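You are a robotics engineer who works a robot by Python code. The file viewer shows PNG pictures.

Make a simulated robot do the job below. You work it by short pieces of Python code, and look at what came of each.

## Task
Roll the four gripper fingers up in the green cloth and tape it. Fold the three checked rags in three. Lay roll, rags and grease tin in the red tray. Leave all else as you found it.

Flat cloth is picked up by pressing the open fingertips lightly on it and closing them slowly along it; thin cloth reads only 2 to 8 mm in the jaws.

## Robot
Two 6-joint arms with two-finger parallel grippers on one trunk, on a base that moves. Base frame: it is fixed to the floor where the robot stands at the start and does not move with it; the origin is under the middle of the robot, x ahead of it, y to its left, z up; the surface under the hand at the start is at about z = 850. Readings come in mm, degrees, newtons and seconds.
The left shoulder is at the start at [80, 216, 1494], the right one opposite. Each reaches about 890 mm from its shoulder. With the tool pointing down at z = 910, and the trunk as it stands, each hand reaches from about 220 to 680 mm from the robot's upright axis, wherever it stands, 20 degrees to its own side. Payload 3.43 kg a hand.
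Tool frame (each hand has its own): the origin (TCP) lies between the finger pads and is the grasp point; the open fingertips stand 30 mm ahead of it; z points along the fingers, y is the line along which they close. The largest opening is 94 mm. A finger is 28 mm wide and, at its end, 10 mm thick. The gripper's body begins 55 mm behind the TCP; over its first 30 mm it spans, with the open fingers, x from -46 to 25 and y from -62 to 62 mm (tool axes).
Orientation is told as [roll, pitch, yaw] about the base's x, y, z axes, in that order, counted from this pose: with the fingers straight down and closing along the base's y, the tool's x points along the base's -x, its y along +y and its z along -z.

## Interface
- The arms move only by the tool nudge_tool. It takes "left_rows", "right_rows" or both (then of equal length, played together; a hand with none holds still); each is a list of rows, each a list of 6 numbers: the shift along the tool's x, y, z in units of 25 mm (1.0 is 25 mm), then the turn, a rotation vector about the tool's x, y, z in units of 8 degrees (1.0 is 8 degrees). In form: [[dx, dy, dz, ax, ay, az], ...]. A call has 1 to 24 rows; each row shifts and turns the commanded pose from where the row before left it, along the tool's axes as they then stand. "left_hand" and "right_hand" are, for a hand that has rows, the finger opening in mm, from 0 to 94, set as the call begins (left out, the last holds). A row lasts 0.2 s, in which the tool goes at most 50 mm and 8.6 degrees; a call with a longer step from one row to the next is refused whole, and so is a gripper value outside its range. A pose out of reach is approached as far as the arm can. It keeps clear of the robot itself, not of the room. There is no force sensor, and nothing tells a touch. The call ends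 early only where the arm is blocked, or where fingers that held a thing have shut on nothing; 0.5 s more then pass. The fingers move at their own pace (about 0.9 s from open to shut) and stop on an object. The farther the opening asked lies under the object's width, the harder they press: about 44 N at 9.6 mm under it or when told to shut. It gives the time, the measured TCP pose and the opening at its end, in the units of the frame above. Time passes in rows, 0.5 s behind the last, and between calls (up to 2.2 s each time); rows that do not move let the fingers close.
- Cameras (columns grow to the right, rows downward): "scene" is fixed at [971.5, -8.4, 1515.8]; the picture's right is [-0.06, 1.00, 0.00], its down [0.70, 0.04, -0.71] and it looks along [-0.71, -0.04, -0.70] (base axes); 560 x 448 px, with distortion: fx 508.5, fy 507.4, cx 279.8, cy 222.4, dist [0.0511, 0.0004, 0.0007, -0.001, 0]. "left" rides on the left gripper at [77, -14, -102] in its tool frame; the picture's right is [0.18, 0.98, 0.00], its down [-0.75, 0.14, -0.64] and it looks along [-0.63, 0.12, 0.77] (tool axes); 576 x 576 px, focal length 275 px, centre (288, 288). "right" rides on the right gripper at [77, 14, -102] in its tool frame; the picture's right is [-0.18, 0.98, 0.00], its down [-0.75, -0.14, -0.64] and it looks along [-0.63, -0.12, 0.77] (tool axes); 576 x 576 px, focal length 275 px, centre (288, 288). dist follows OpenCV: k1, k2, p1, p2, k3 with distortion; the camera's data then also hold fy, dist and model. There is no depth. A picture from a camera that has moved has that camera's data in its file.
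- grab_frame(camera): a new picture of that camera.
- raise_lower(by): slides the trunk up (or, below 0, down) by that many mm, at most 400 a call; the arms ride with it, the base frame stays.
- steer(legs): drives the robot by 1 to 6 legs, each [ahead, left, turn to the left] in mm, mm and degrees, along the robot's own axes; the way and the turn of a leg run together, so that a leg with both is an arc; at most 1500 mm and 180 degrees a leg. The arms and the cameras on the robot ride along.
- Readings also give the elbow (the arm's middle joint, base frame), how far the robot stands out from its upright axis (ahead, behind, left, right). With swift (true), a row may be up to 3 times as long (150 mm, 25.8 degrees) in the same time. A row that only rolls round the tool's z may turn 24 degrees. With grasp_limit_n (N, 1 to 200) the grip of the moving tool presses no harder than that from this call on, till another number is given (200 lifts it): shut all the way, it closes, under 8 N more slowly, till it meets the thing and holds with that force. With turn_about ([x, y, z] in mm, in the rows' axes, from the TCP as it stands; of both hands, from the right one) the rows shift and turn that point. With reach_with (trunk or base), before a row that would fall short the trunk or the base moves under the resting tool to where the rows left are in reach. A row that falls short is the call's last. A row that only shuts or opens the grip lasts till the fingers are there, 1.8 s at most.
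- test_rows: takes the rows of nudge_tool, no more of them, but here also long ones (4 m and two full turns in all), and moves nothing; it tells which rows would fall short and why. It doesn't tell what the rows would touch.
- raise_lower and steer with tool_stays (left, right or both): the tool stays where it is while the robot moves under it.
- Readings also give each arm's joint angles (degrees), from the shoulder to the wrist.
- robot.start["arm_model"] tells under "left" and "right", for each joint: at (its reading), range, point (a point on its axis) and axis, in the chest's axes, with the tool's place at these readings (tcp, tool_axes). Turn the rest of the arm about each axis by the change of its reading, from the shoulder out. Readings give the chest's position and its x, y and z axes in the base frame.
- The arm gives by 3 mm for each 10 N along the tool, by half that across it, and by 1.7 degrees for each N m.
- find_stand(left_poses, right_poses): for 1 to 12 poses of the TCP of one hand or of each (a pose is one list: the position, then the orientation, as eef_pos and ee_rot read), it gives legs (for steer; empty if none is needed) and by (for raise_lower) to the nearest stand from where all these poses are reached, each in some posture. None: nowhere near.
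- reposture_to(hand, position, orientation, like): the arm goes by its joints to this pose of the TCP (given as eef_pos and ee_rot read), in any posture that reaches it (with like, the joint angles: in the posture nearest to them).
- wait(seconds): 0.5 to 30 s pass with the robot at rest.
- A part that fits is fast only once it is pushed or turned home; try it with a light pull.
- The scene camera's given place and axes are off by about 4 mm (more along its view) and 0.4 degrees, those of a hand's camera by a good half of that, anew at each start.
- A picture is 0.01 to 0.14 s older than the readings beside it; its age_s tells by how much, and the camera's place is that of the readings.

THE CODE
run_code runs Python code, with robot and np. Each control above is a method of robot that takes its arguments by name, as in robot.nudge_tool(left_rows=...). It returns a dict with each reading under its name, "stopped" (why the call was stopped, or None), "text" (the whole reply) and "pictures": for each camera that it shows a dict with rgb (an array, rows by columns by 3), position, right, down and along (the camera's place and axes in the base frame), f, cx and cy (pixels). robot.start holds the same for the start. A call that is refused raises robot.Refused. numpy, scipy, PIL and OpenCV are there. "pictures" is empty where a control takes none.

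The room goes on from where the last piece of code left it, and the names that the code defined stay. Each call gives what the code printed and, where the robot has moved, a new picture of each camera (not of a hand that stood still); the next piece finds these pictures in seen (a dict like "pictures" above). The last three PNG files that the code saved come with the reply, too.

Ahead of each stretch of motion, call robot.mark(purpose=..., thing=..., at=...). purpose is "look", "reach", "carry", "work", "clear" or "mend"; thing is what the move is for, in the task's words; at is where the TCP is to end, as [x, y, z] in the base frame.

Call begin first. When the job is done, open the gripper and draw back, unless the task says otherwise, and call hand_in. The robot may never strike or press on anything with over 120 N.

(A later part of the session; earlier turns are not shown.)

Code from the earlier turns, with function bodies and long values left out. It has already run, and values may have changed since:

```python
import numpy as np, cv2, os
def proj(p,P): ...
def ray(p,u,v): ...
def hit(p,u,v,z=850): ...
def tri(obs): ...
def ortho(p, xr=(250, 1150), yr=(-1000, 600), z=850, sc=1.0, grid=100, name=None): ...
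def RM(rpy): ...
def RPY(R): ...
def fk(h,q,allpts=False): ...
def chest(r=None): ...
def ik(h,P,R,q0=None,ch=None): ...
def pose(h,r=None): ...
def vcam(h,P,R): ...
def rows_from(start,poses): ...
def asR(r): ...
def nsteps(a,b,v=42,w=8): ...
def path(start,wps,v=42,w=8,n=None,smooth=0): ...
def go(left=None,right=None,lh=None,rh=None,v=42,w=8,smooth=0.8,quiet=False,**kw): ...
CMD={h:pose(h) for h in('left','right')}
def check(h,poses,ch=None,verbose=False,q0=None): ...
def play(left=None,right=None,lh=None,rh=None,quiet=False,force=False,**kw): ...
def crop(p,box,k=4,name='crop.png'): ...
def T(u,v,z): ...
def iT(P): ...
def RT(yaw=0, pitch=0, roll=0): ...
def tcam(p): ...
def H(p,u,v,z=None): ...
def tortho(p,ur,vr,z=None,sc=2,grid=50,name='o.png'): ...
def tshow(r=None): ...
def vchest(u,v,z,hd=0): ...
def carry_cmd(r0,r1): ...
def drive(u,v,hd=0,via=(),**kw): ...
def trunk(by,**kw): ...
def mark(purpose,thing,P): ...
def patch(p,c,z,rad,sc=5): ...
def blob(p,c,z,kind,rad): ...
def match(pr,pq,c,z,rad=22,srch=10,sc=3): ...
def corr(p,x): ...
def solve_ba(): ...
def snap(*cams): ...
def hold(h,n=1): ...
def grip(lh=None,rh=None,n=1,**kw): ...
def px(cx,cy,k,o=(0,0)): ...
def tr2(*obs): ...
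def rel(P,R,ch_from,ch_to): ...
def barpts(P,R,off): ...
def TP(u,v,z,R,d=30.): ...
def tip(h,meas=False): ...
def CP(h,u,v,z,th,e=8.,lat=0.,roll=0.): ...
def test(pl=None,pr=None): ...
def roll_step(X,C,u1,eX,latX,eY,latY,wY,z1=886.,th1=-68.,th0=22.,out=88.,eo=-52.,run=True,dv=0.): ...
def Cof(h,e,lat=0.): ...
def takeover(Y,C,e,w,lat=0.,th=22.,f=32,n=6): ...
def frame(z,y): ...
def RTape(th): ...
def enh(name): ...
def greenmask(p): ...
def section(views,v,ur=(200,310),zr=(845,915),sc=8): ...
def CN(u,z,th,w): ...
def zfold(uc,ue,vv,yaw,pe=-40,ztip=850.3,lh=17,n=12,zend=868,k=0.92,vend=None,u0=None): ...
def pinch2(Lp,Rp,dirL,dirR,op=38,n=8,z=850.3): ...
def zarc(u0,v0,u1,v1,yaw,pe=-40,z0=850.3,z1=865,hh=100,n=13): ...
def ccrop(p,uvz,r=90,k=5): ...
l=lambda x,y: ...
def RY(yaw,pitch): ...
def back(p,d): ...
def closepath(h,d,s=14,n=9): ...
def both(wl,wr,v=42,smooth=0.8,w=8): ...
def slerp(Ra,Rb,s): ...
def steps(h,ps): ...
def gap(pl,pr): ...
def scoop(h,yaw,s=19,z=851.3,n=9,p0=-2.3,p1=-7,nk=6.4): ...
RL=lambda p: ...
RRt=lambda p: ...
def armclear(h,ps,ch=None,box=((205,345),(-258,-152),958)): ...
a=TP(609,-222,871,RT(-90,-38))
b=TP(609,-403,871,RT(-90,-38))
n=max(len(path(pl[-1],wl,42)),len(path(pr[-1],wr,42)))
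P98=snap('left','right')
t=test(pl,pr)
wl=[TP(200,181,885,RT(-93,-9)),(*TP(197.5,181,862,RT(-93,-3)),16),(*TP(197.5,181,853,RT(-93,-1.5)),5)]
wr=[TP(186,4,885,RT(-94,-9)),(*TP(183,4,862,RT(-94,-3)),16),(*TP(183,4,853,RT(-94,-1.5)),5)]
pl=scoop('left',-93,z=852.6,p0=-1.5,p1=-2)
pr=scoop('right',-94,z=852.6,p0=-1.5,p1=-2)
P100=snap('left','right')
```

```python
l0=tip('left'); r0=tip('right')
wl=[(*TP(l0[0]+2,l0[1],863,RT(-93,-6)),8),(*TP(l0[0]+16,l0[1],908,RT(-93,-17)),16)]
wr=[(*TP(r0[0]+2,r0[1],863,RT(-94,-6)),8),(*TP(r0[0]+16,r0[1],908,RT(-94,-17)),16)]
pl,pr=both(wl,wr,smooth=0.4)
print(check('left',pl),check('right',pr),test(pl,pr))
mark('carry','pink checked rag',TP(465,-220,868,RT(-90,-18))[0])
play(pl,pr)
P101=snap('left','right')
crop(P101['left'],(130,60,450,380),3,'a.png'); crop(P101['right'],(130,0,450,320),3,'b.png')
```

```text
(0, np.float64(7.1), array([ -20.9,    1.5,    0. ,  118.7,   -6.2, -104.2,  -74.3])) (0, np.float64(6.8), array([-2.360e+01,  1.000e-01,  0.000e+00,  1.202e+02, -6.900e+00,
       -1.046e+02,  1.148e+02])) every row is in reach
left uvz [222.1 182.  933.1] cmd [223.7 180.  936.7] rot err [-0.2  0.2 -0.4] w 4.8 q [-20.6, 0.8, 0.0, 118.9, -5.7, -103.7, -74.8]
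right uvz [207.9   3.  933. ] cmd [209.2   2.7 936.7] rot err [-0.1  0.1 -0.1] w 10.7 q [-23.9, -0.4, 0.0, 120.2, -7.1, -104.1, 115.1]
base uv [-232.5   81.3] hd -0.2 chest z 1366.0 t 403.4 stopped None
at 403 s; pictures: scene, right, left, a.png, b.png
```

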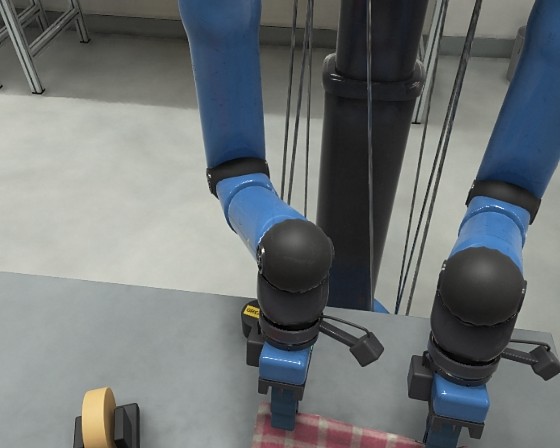

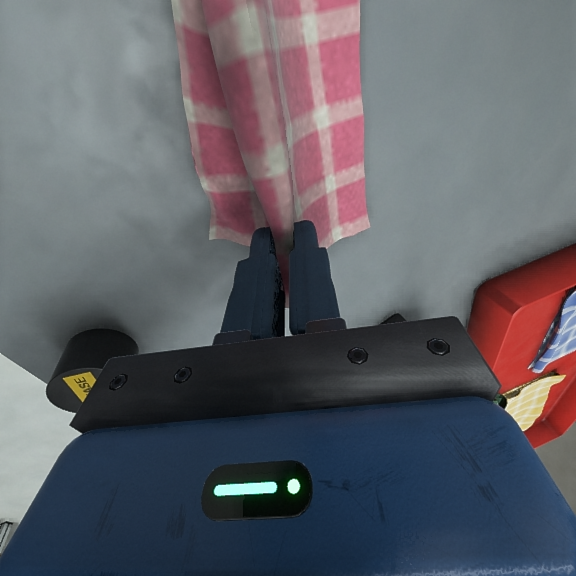

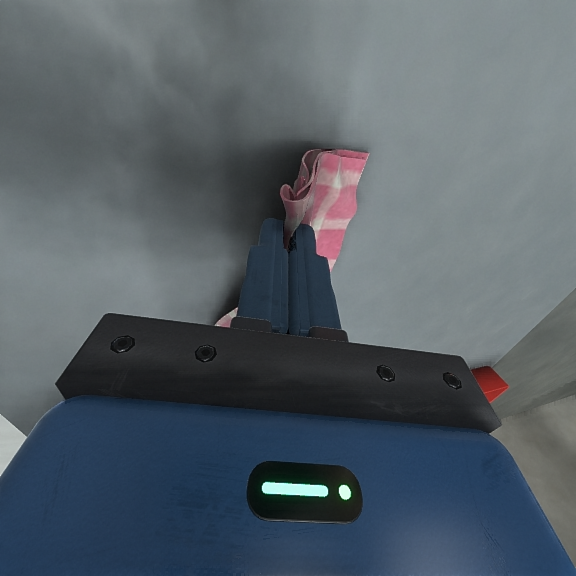

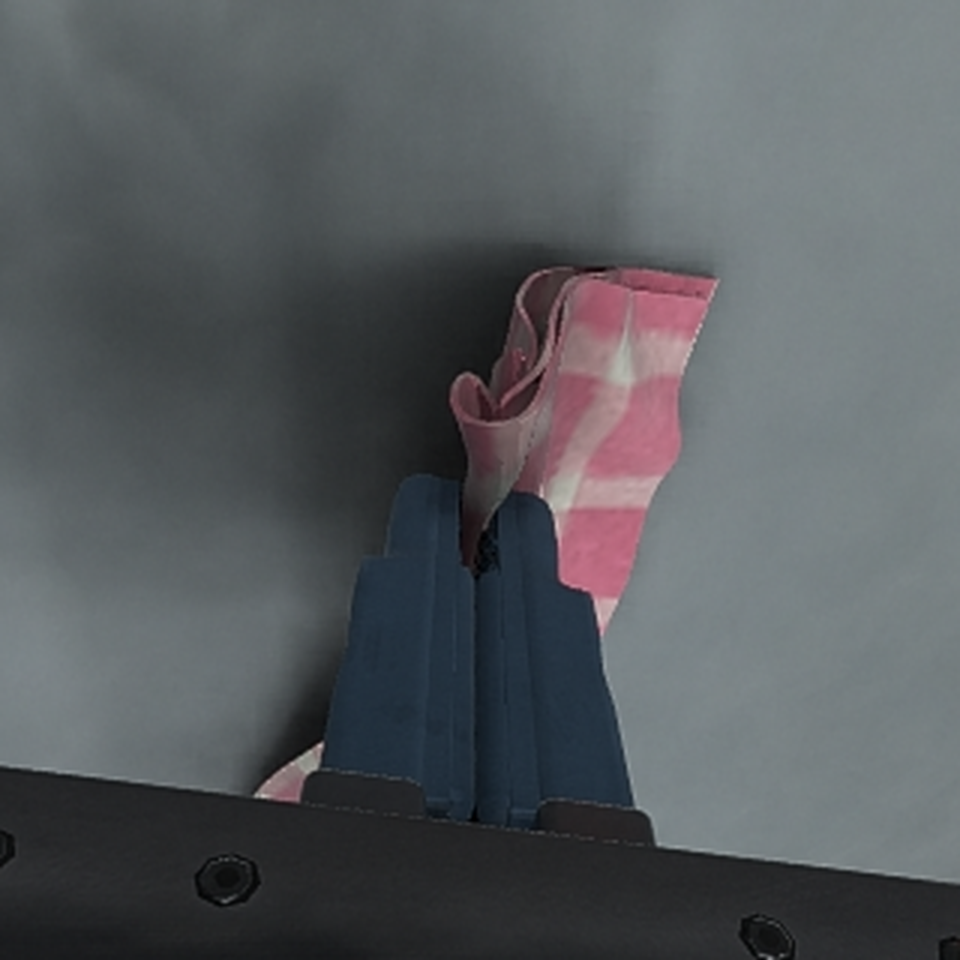

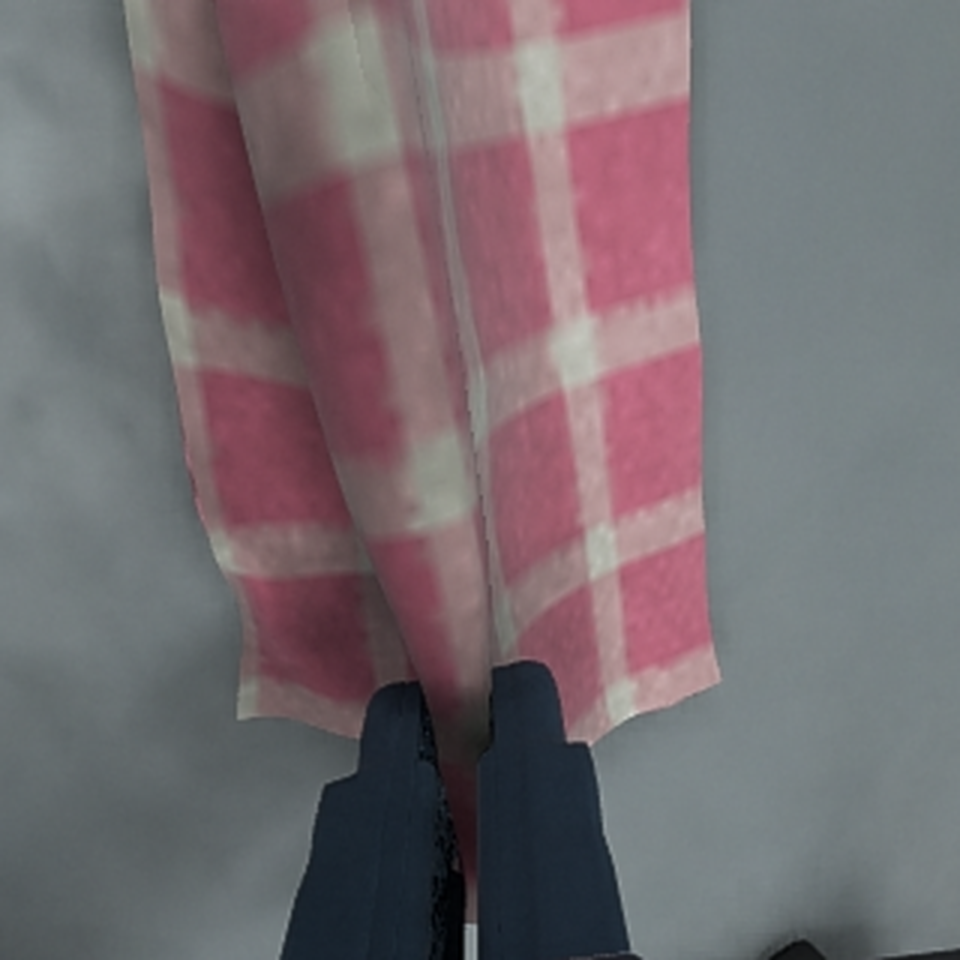

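```python
mark('mend','pink checked rag',TP(197,172,856,RT(-93))[0])
wl=[(*TP(221,180,878,RT(-93,-17)),16)]; wr=[(*TP(206,2.7,878,RT(-94,-17)),16)]
pl,pr=both(wl,wr)
play(pl,pr,quiet=True)
pl=[TP(219,180,878,RT(-93,-17)),TP(214,180,880,RT(-93,-17)),TP(208,179,886,RT(-93,-16)),TP(202,177,898,RT(-93,-14)),TP(199,174,905,RT(-93,-12))]
pr=[TP(205,2.7,875,RT(-94,-17)),TP(204,2.7,871,RT(-94,-17)),TP(203,2.7,868,RT(-94,-17)),TP(202,2.7,865,RT(-94,-17)),TP(202,2.7,864,RT(-94,-17))]
print(test(pl,pr))
play(pl,pr,lh=41)
P102=snap('left','right')
crop(P102['left'],(130,60,450,380),3,'a.png')
tortho(P102['left'],(120,340),(-80,260),z=856,sc=3,grid=20,name='o1.png')
```

```text
every row is in reach
left uvz [191.7 176.6 929.9] cmd [192.8 174.  934.3] rot err [ 0.  -0.2 -0.4] w 40.8 q [-22.5, -0.8, 0.0, 120.9, -4.9, -108.7, -72.8]
right uvz [192.1   2.8 889.2] cmd [193.2   2.7 892.7] rot err [-0.1  0.1 -0.1] w 10.7 q [-25.0, -4.9, 0.0, 116.7, -7.2, -96.4, 117.2]
base uv [-232.5   81.3] hd -0.2 chest z 1366.0 t 406.7 stopped None
at 407 s; pictures: scene, right, left, a.png, o1.png
```

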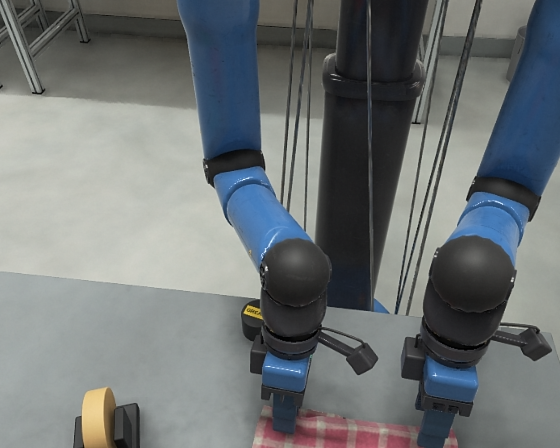

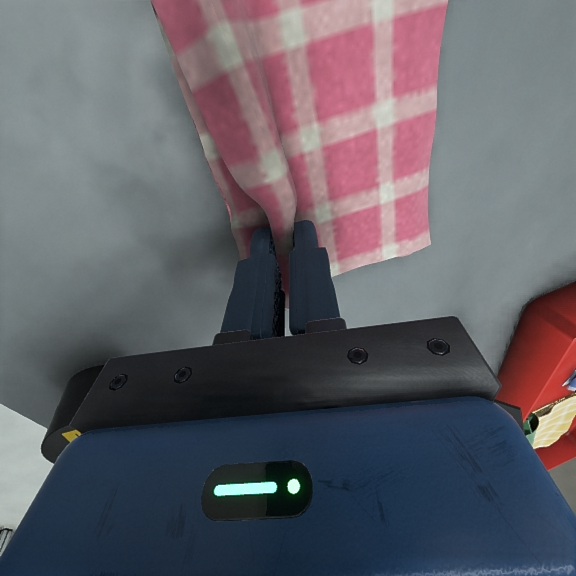

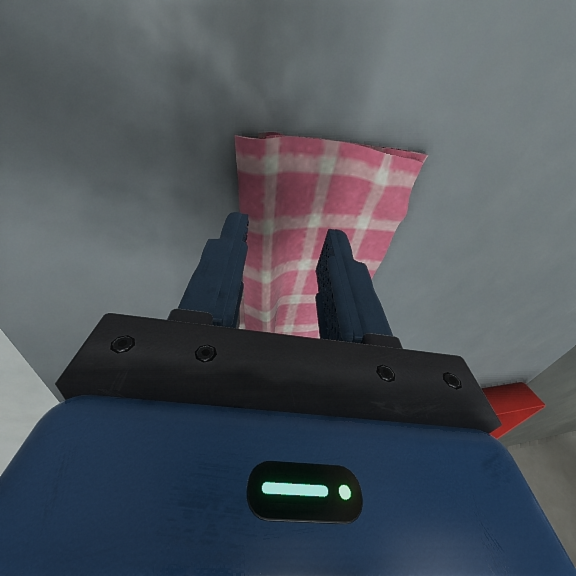

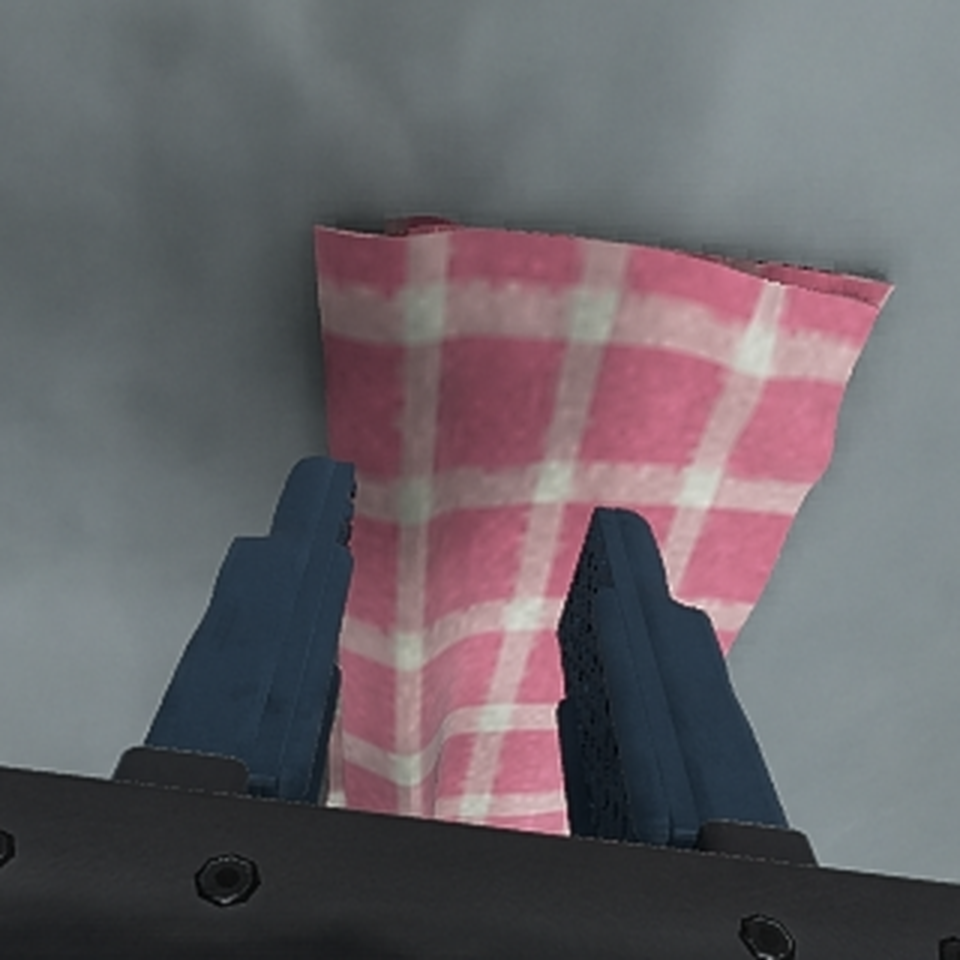

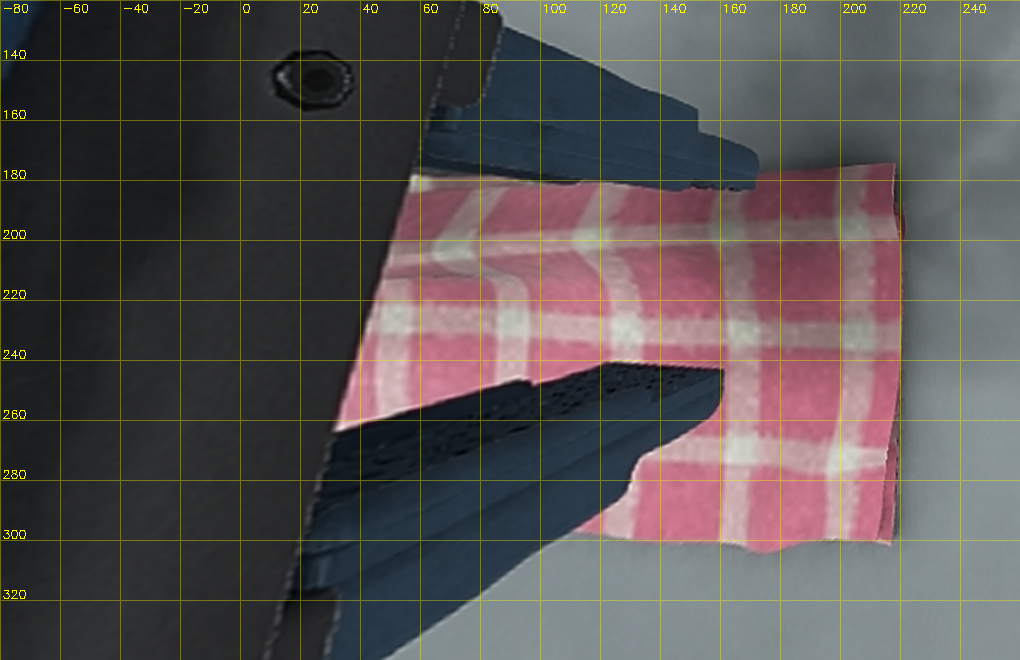

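```python
R=RT(-91,2.5)
pl=path(CMD['left'],[TP(197,172,878,RT(-92,-4)),(*TP(196,172,863,RT(-91,1)),14),(*TP(196,172,854,R),5)],smooth=0.4)
prof=np.clip((np.arange(1,10)-0.3)/6.4,0,1)
pl2=[TP(196+17*k,172,854+4.5*np.clip((k-0.3)/0.6,0,1),RT(-91,2.5-3*k)) for k in prof]
print(check('left',pl+pl2),gap(pl+pl2,[CMD['right']]*len(pl+pl2)),test(pl+pl2,None))
play(pl,None)
play(pl2,None,lh=0,grasp_limit_n=20)
l0=tip('left'); r0=tip('right'); print(l0,r0)
wl=[(*TP(l0[0]+3,l0[1],868,RT(-92,-7)),8),(*TP(l0[0]+16,l0[1],908,RT(-92,-17)),16)]
wr=[(*TP(r0[0]+1,r0[1],870,RT(-94,-17)),8),(*TP(r0[0]+15,r0[1],908,RT(-94,-17)),16)]
pl,pr=both(wl,wr,smooth=0.4)
P103=snap('left')
crop(P103['left'],(170,90,410,330),4,'a.png')
```

```text
(0, np.float64(1.2), array([ -19.6,    6.3,    0. ,  105.4,   -0.2, -111.3,  -71.4])) [95, 99, 100, 99, 100, 100, 100, 101, 102, 103, 103, 103, 103] every row is in reach
left uvz [196.6 174.3 883.4] cmd [197.3 172.  884. ] rot err [-0.2 -0.6 -0.5] w 40.6 q [-19.5, 5.0, 0.0, 106.1, 0.9, -112.9, -71.5]
right uvz [191.4   2.8 889.6] cmd [193.2   2.7 892.7] rot err [-0.1  0.1 -0.1] w 10.7 q [-25.0, -4.9, 0.0, 116.7, -7.2, -96.3, 117.2]
base uv [-232.5   81.3] hd -0.2 chest z 1366.2 t 407.8 stopped None
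left uvz [211.6 174.5 885.4] cmd [212.7 172.  888.5] rot err [-0.1 -0.2 -0.3] w 6.4 q [-19.3, 5.8, 0.0, 105.5, -0.2, -110.7, -72.0]
right uvz [191.8   2.8 889.4] cmd [193.2   2.7 892.7] rot err [-0.1  0.1 -0.1] w 10.7 q [-25.0, -4.9, 0.0, 116.7, -7.2, -96.4, 117.2]
base uv [-232.5   81.3] hd -0.2 chest z 1366.1 t 409.9 stopped None
[213.  172.  858.5] [202.    2.7 864. ]
at 410 s; pictures: scene, left, a.png
```

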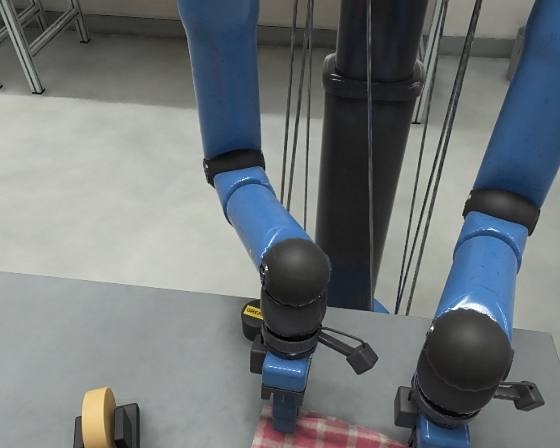

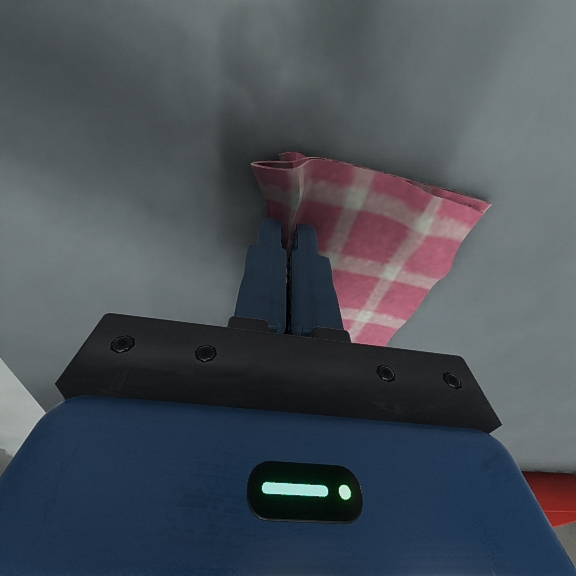

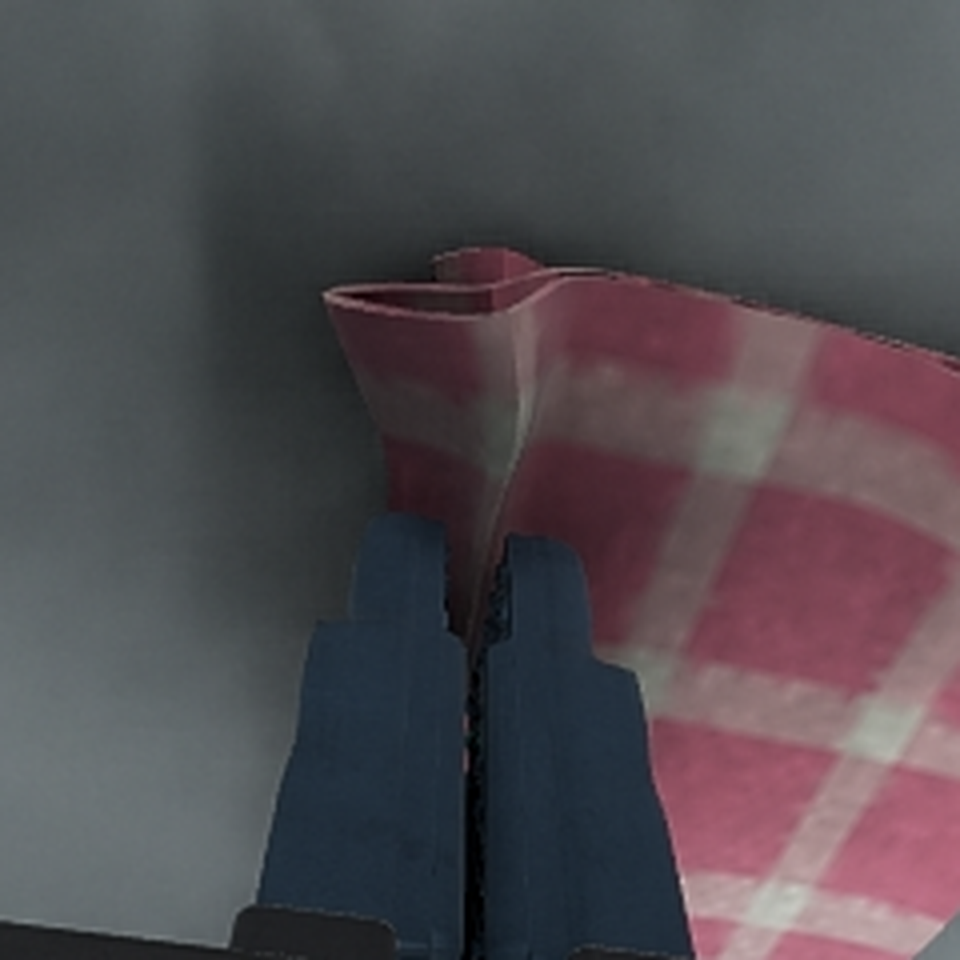

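```python
print(test(pl,pr))
mark('carry','pink checked rag',TP(465,-220,868,RT(-90,-18))[0])
play(pl,pr)
P104=snap('left','right')
crop(P104['left'],(130,60,450,380),3,'a.png')
```

```text
every row is in reach
left uvz [218.8 173.8 932.7] cmd [220.2 172.  936.7] rot err [-0.1 -0.2 -0.5] w 5.6 q [-22.2, 0.6, 0.0, 119.0, -6.5, -103.5, -72.5]
right uvz [207.3   2.9 933. ] cmd [208.2   2.7 936.7] rot err [-0.1  0.1 -0.1] w 10.7 q [-24.0, -0.4, 0.0, 120.3, -7.1, -104.2, 115.2]
base uv [-232.5   81.3] hd -0.2 chest z 1366.0 t 411.3 stopped None
at 412 s; pictures: scene, right, left, a.png
```

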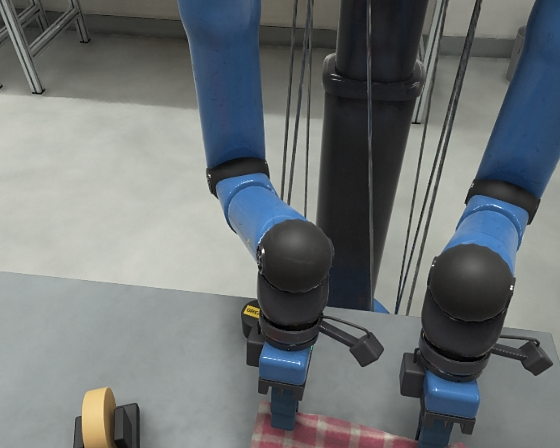

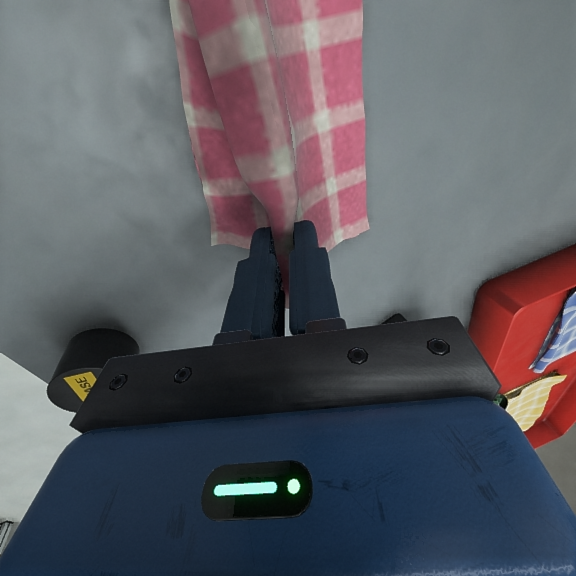

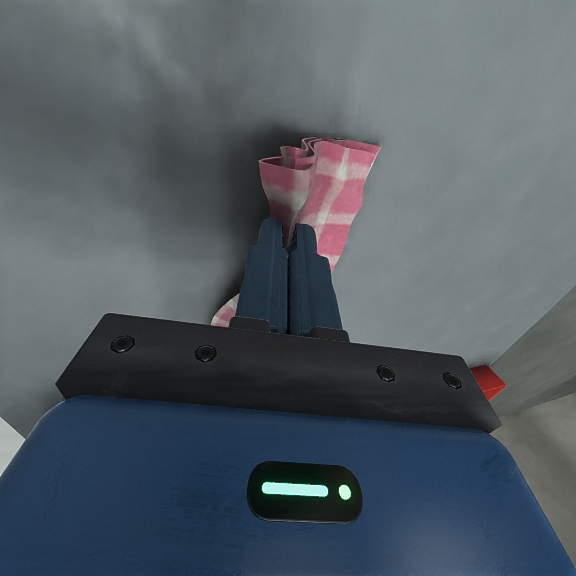

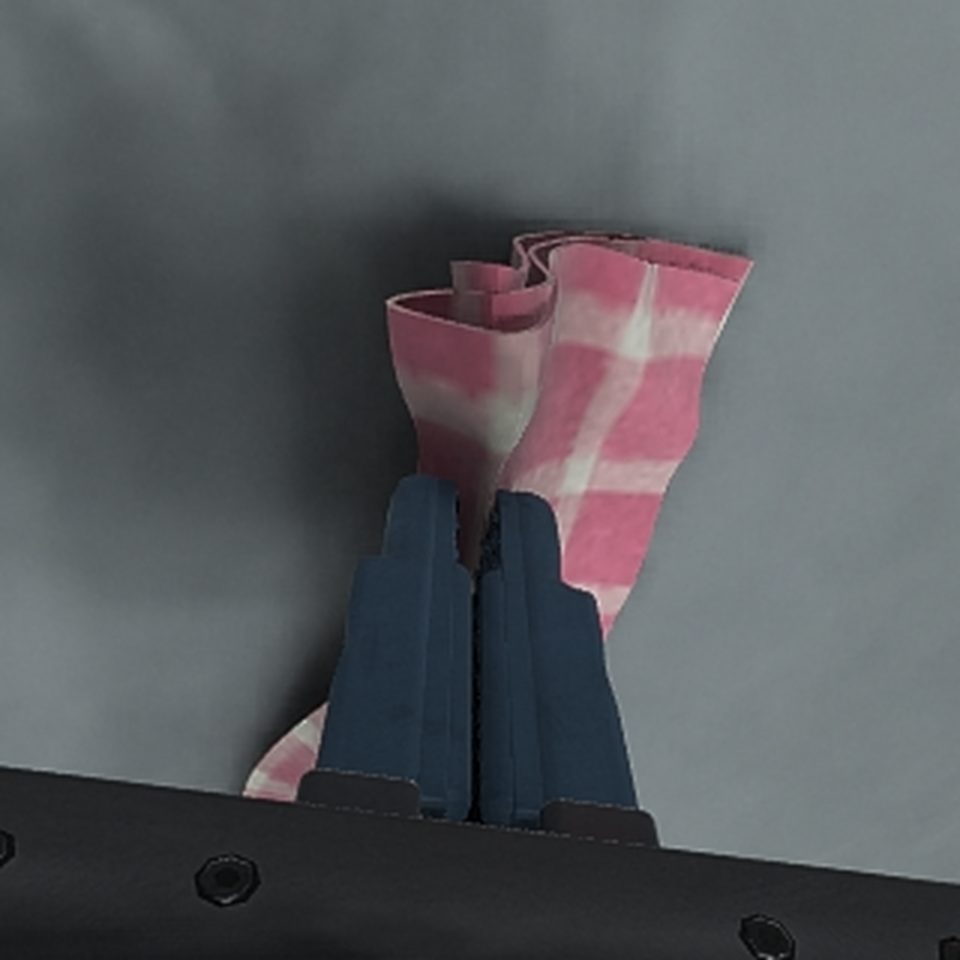

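```python
crop(P104['right'],(130,0,400,270),4,'a.png')
tortho(P104['right'],(140,320),(-60,140),z=852,sc=5,grid=20,name='o2.png')
crop(P104['scene'],(230,370,490,448),4,'b.png')
```

```text
Traceback (most recent call last):
  File "code155", line 3, in <module>
    crop(P104['scene'],(230,370,490,448),4,'b.png')
         ~~~~^^^^^^^^^
KeyError: 'scene'
at 412 s; pictures: a.png, o2.png
```

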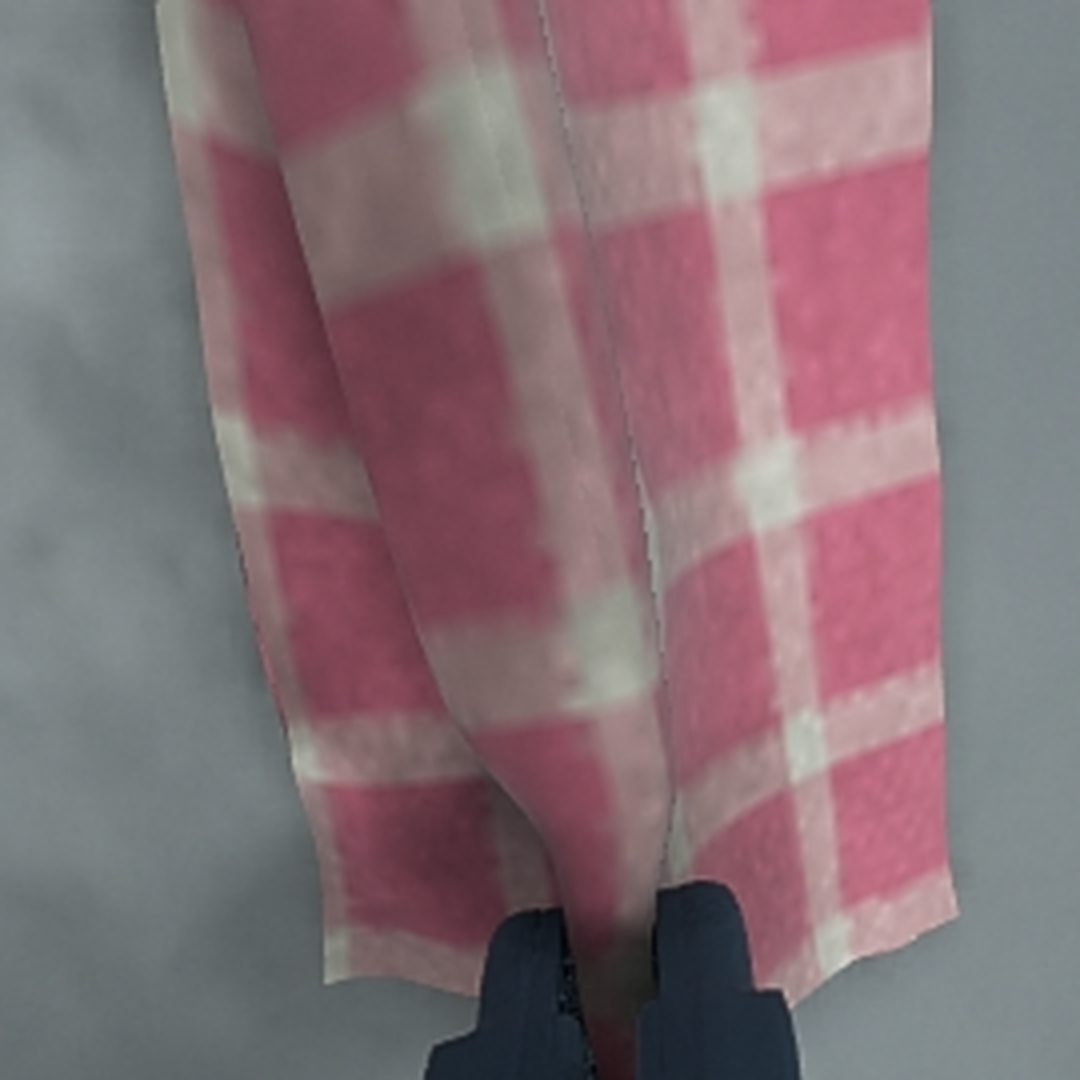

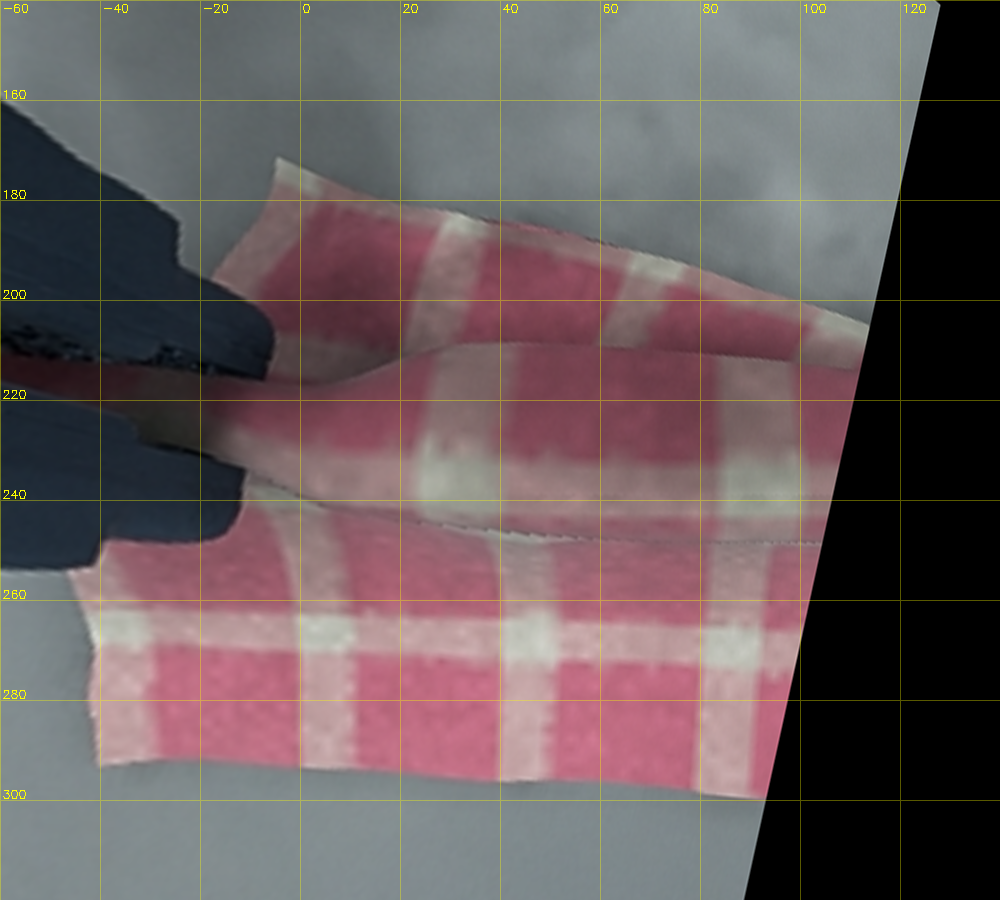

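```python
wl=[TP(275,172,975,RT(-91,-32))]; wr=[TP(266,2.3,975,RT(-92,-32))]
pl,pr=both(wl,wr,v=24)
print(test(pl,pr))
play(pl,pr,grasp_limit_n=44)
P105=snap()
crop(P105['left'],(100,60,450,380),3,'a.png')
```

```text
every row is in reach
left uvz [257.5 173.6 996.6] cmd [ 259.1  172.  1000.4] rot err [-0.1 -0.3 -0.4] w 4.8 q [-23.0, 2.3, 0.0, 125.3, -12.0, -97.2, -73.0]
right uvz [248.8   2.2 996.8] cmd [ 250.1    2.3 1000.4] rot err [0.3 0.4 0. ] w 9.0 q [-24.1, 1.8, 0.0, 126.2, -12.3, -98.4, 111.1]
base uv [-232.5   81.3] hd -0.2 chest z 1366.0 t 415.8 stopped None
at 417 s; pictures: scene, right, left, a.png
```

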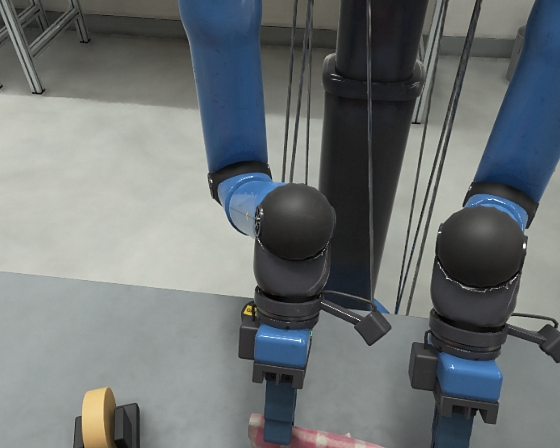

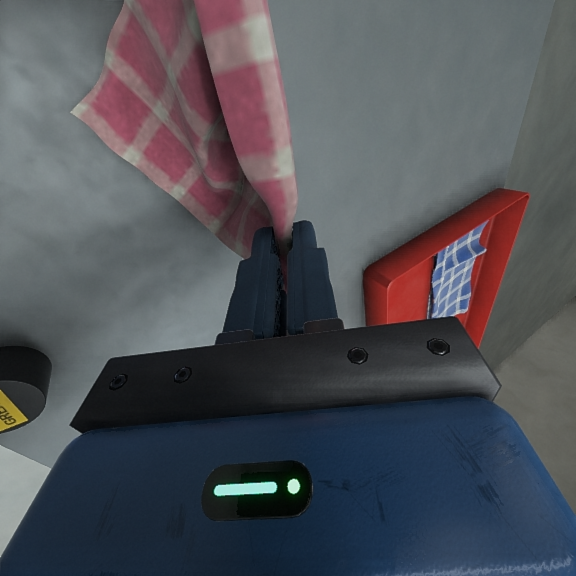

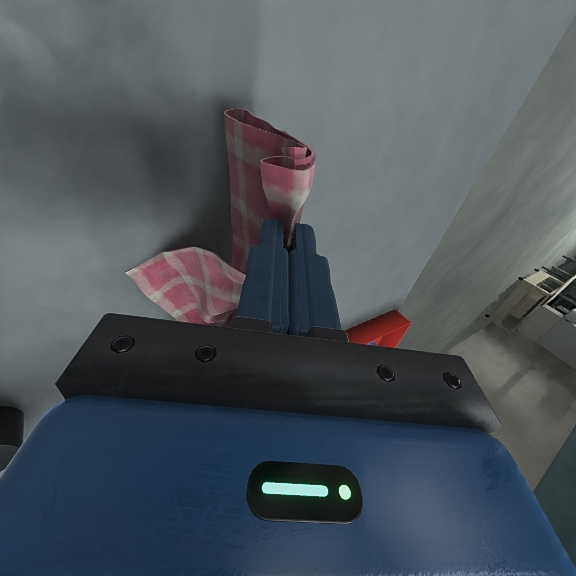

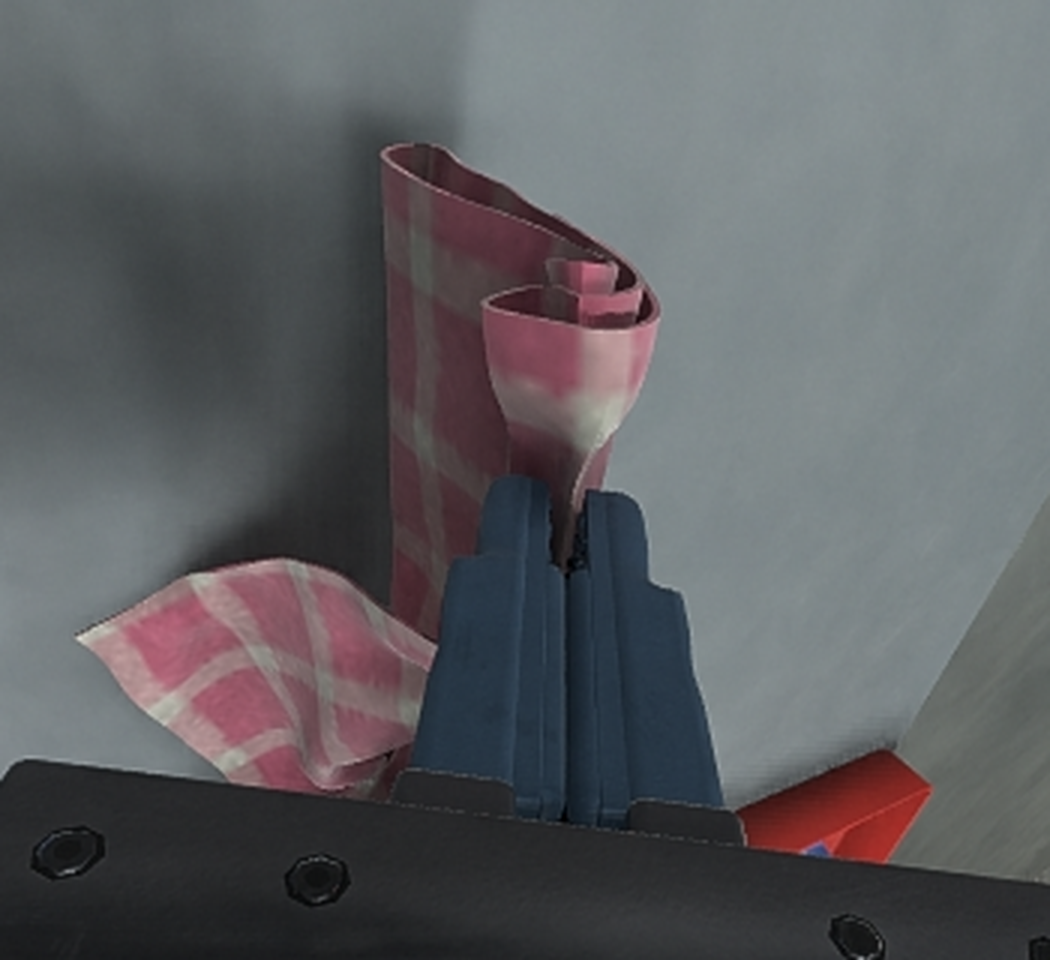

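```python
print(tr2((P105['right'],(70,112)),(P105['left'],(124,272))))
print(H(P105['right'],70,112,852).round(),H(P105['left'],124,272,852).round())
print('crease left end',H(P105['left'],226,111,856).round(),H(P105['left'],226,111,870).round())
tortho(P105['right'],(140,360),(-80,180),z=852,sc=4,grid=20,name='o2.png')
tortho(P105['left'],(140,360),(-20,260),z=852,sc=4,grid=20,name='o1.png')
```

```text
(array([198.4,  85.8, 851.5]), array([0.5, 0.5]))
[199.  86. 852.] [198.  86. 852.]
crease left end [288. 214. 856.] [282. 216. 870.]
at 417 s; pictures: o2.png, o1.png
```

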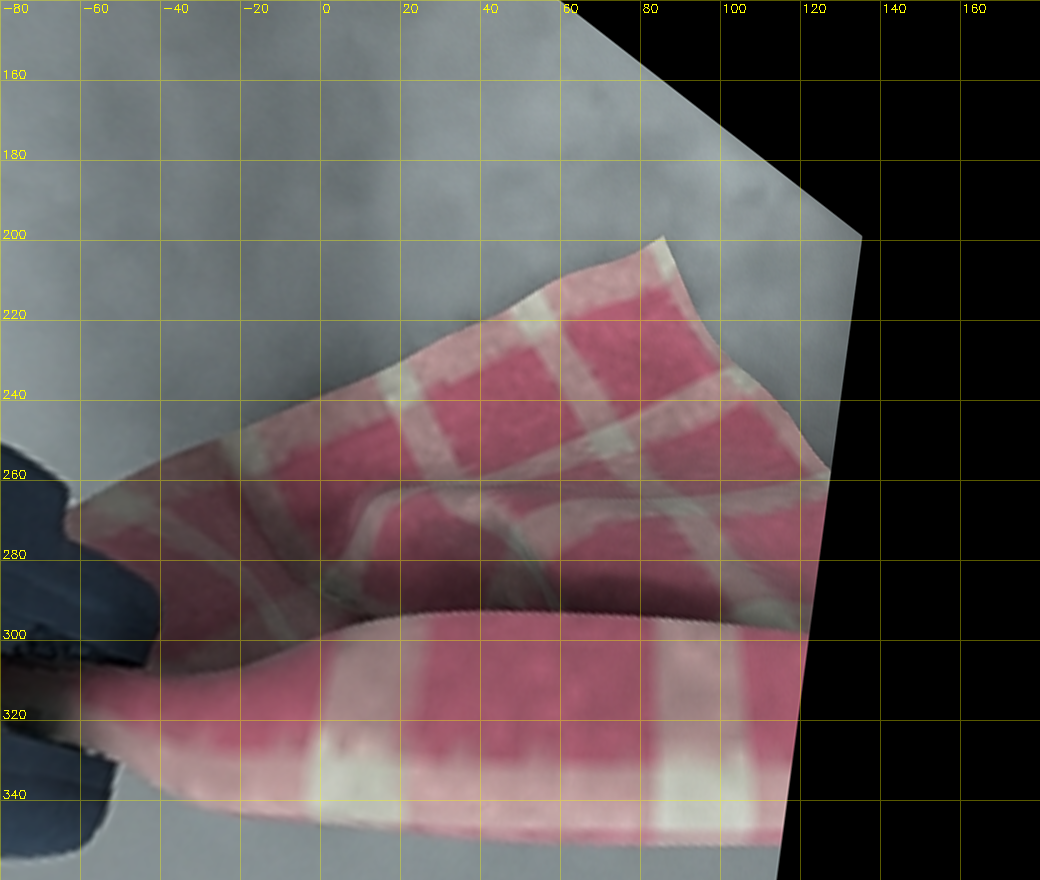

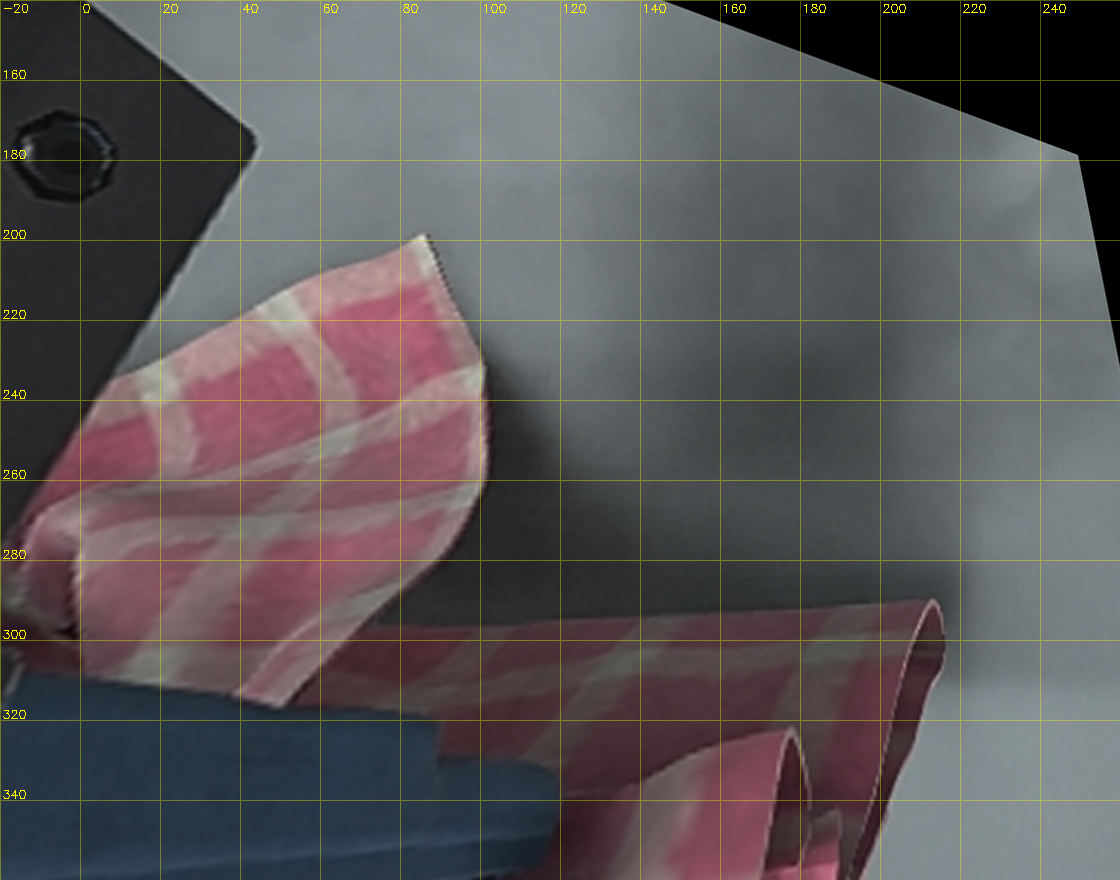

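```python
mark('mend','pink checked rag',TP(215,30,860,RT(-92))[0])
wl=[TP(280,184,955,RT(-91,-29)),TP(245,197,918,RT(-91,-20)),TP(228,199,893,RT(-91,-13))]
wr=[TP(273,14,955,RT(-92,-29)),TP(237,27,920,RT(-92,-20)),TP(220,29,897,RT(-92,-16))]
pl,pr=both(wl,wr,v=18)
print(test(pl,pr))
play(pl,pr)
P106=snap()
tortho(P106['right'],(140,360),(-80,180),z=852,sc=4,grid=20,name='o2.png')
```

```text
every row is in reach
left uvz [220.  201.2 918.5] cmd [221.3 199.  922.2] rot err [-0.1 -0.3 -0.3] w 4.5 q [-17.1, 0.6, 0.0, 116.9, -3.9, -104.7, -75.5]
right uvz [211.3  29.9 923. ] cmd [211.7  29.  925.8] rot err [ 0.  -0.1 -0.2] w 9.1 q [-27.5, 1.7, 0.0, 116.1, -7.5, -103.2, 116.9]
base uv [-232.5   81.3] hd -0.2 chest z 1366.0 t 420.5 stopped None
at 422 s; pictures: scene, right, left, o2.png
```

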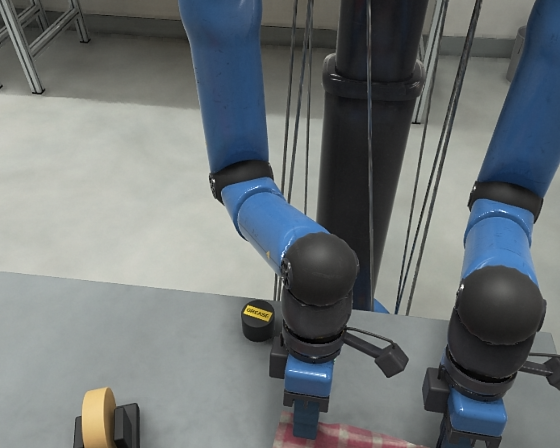

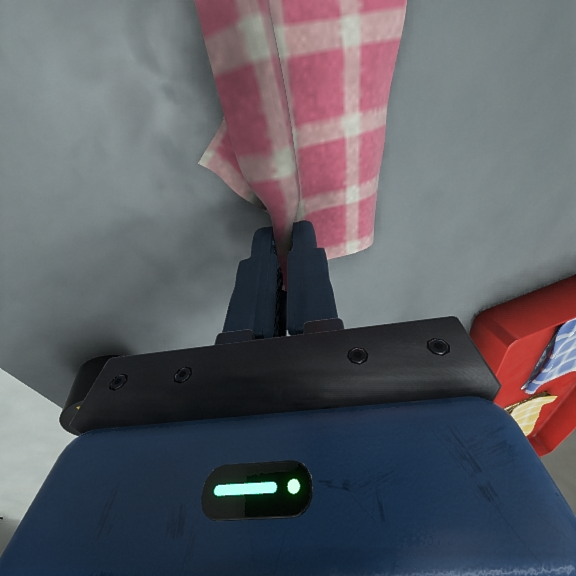

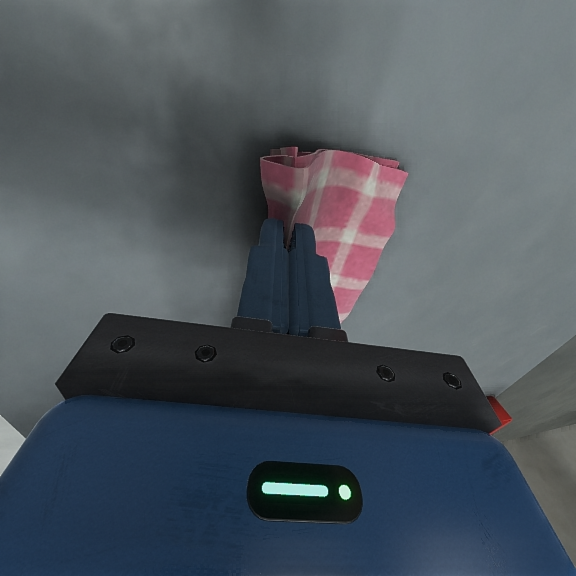

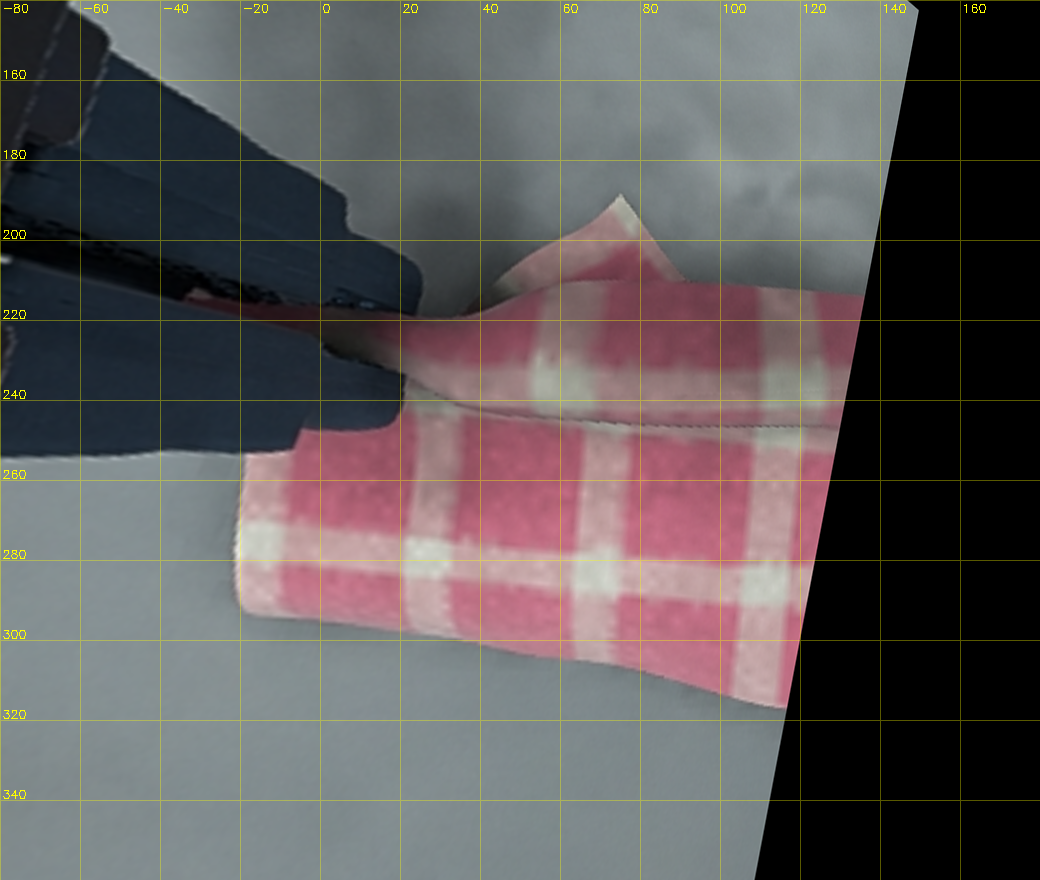

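```python
pl=[TP(226,199,886,RT(-91,-14)),TP(222,199,886,RT(-91,-15)),TP(216,199,892,RT(-91,-17)),TP(207,199,905,RT(-91,-22))]
pl+=path(pl[-1],[TP(190,203,940,RT(-91,-32))],n=5)
pr=[CMD['right']]*4
pr+=path(pr[-1],[TP(245,29,935,RT(-92,-20)),TP(290,29,960,RT(-92,-22))],n=5,smooth=0.6)
print(gap(pl,pr),test(pl,pr))
play(pl,pr,lh=44,grasp_limit_n=30)
P107=snap()
crop(P107['left'],(100,60,480,380),3,'a.png')
```

```text
[97, 98, 102, 95, 95, 97, 103, 112, 125] every row is in reach
left uvz [173.3 205.1 961.4] cmd [174.1 203.  965.4] rot err [-0.   0.1 -0.6] w 44.3 q [-23.7, -14.6, 0.0, 135.1, -12.0, -90.7, -71.1]
right uvz [277.9  29.3 984.6] cmd [278.8  29.  987.8] rot err [ 0. -0. -0.] w 9.8 q [-24.3, 11.6, 0.0, 114.4, -9.1, -105.5, 112.1]
base uv [-232.5   81.3] hd -0.2 chest z 1366.0 t 427.6 stopped None
at 428 s; pictures: scene, right, left, a.png
```

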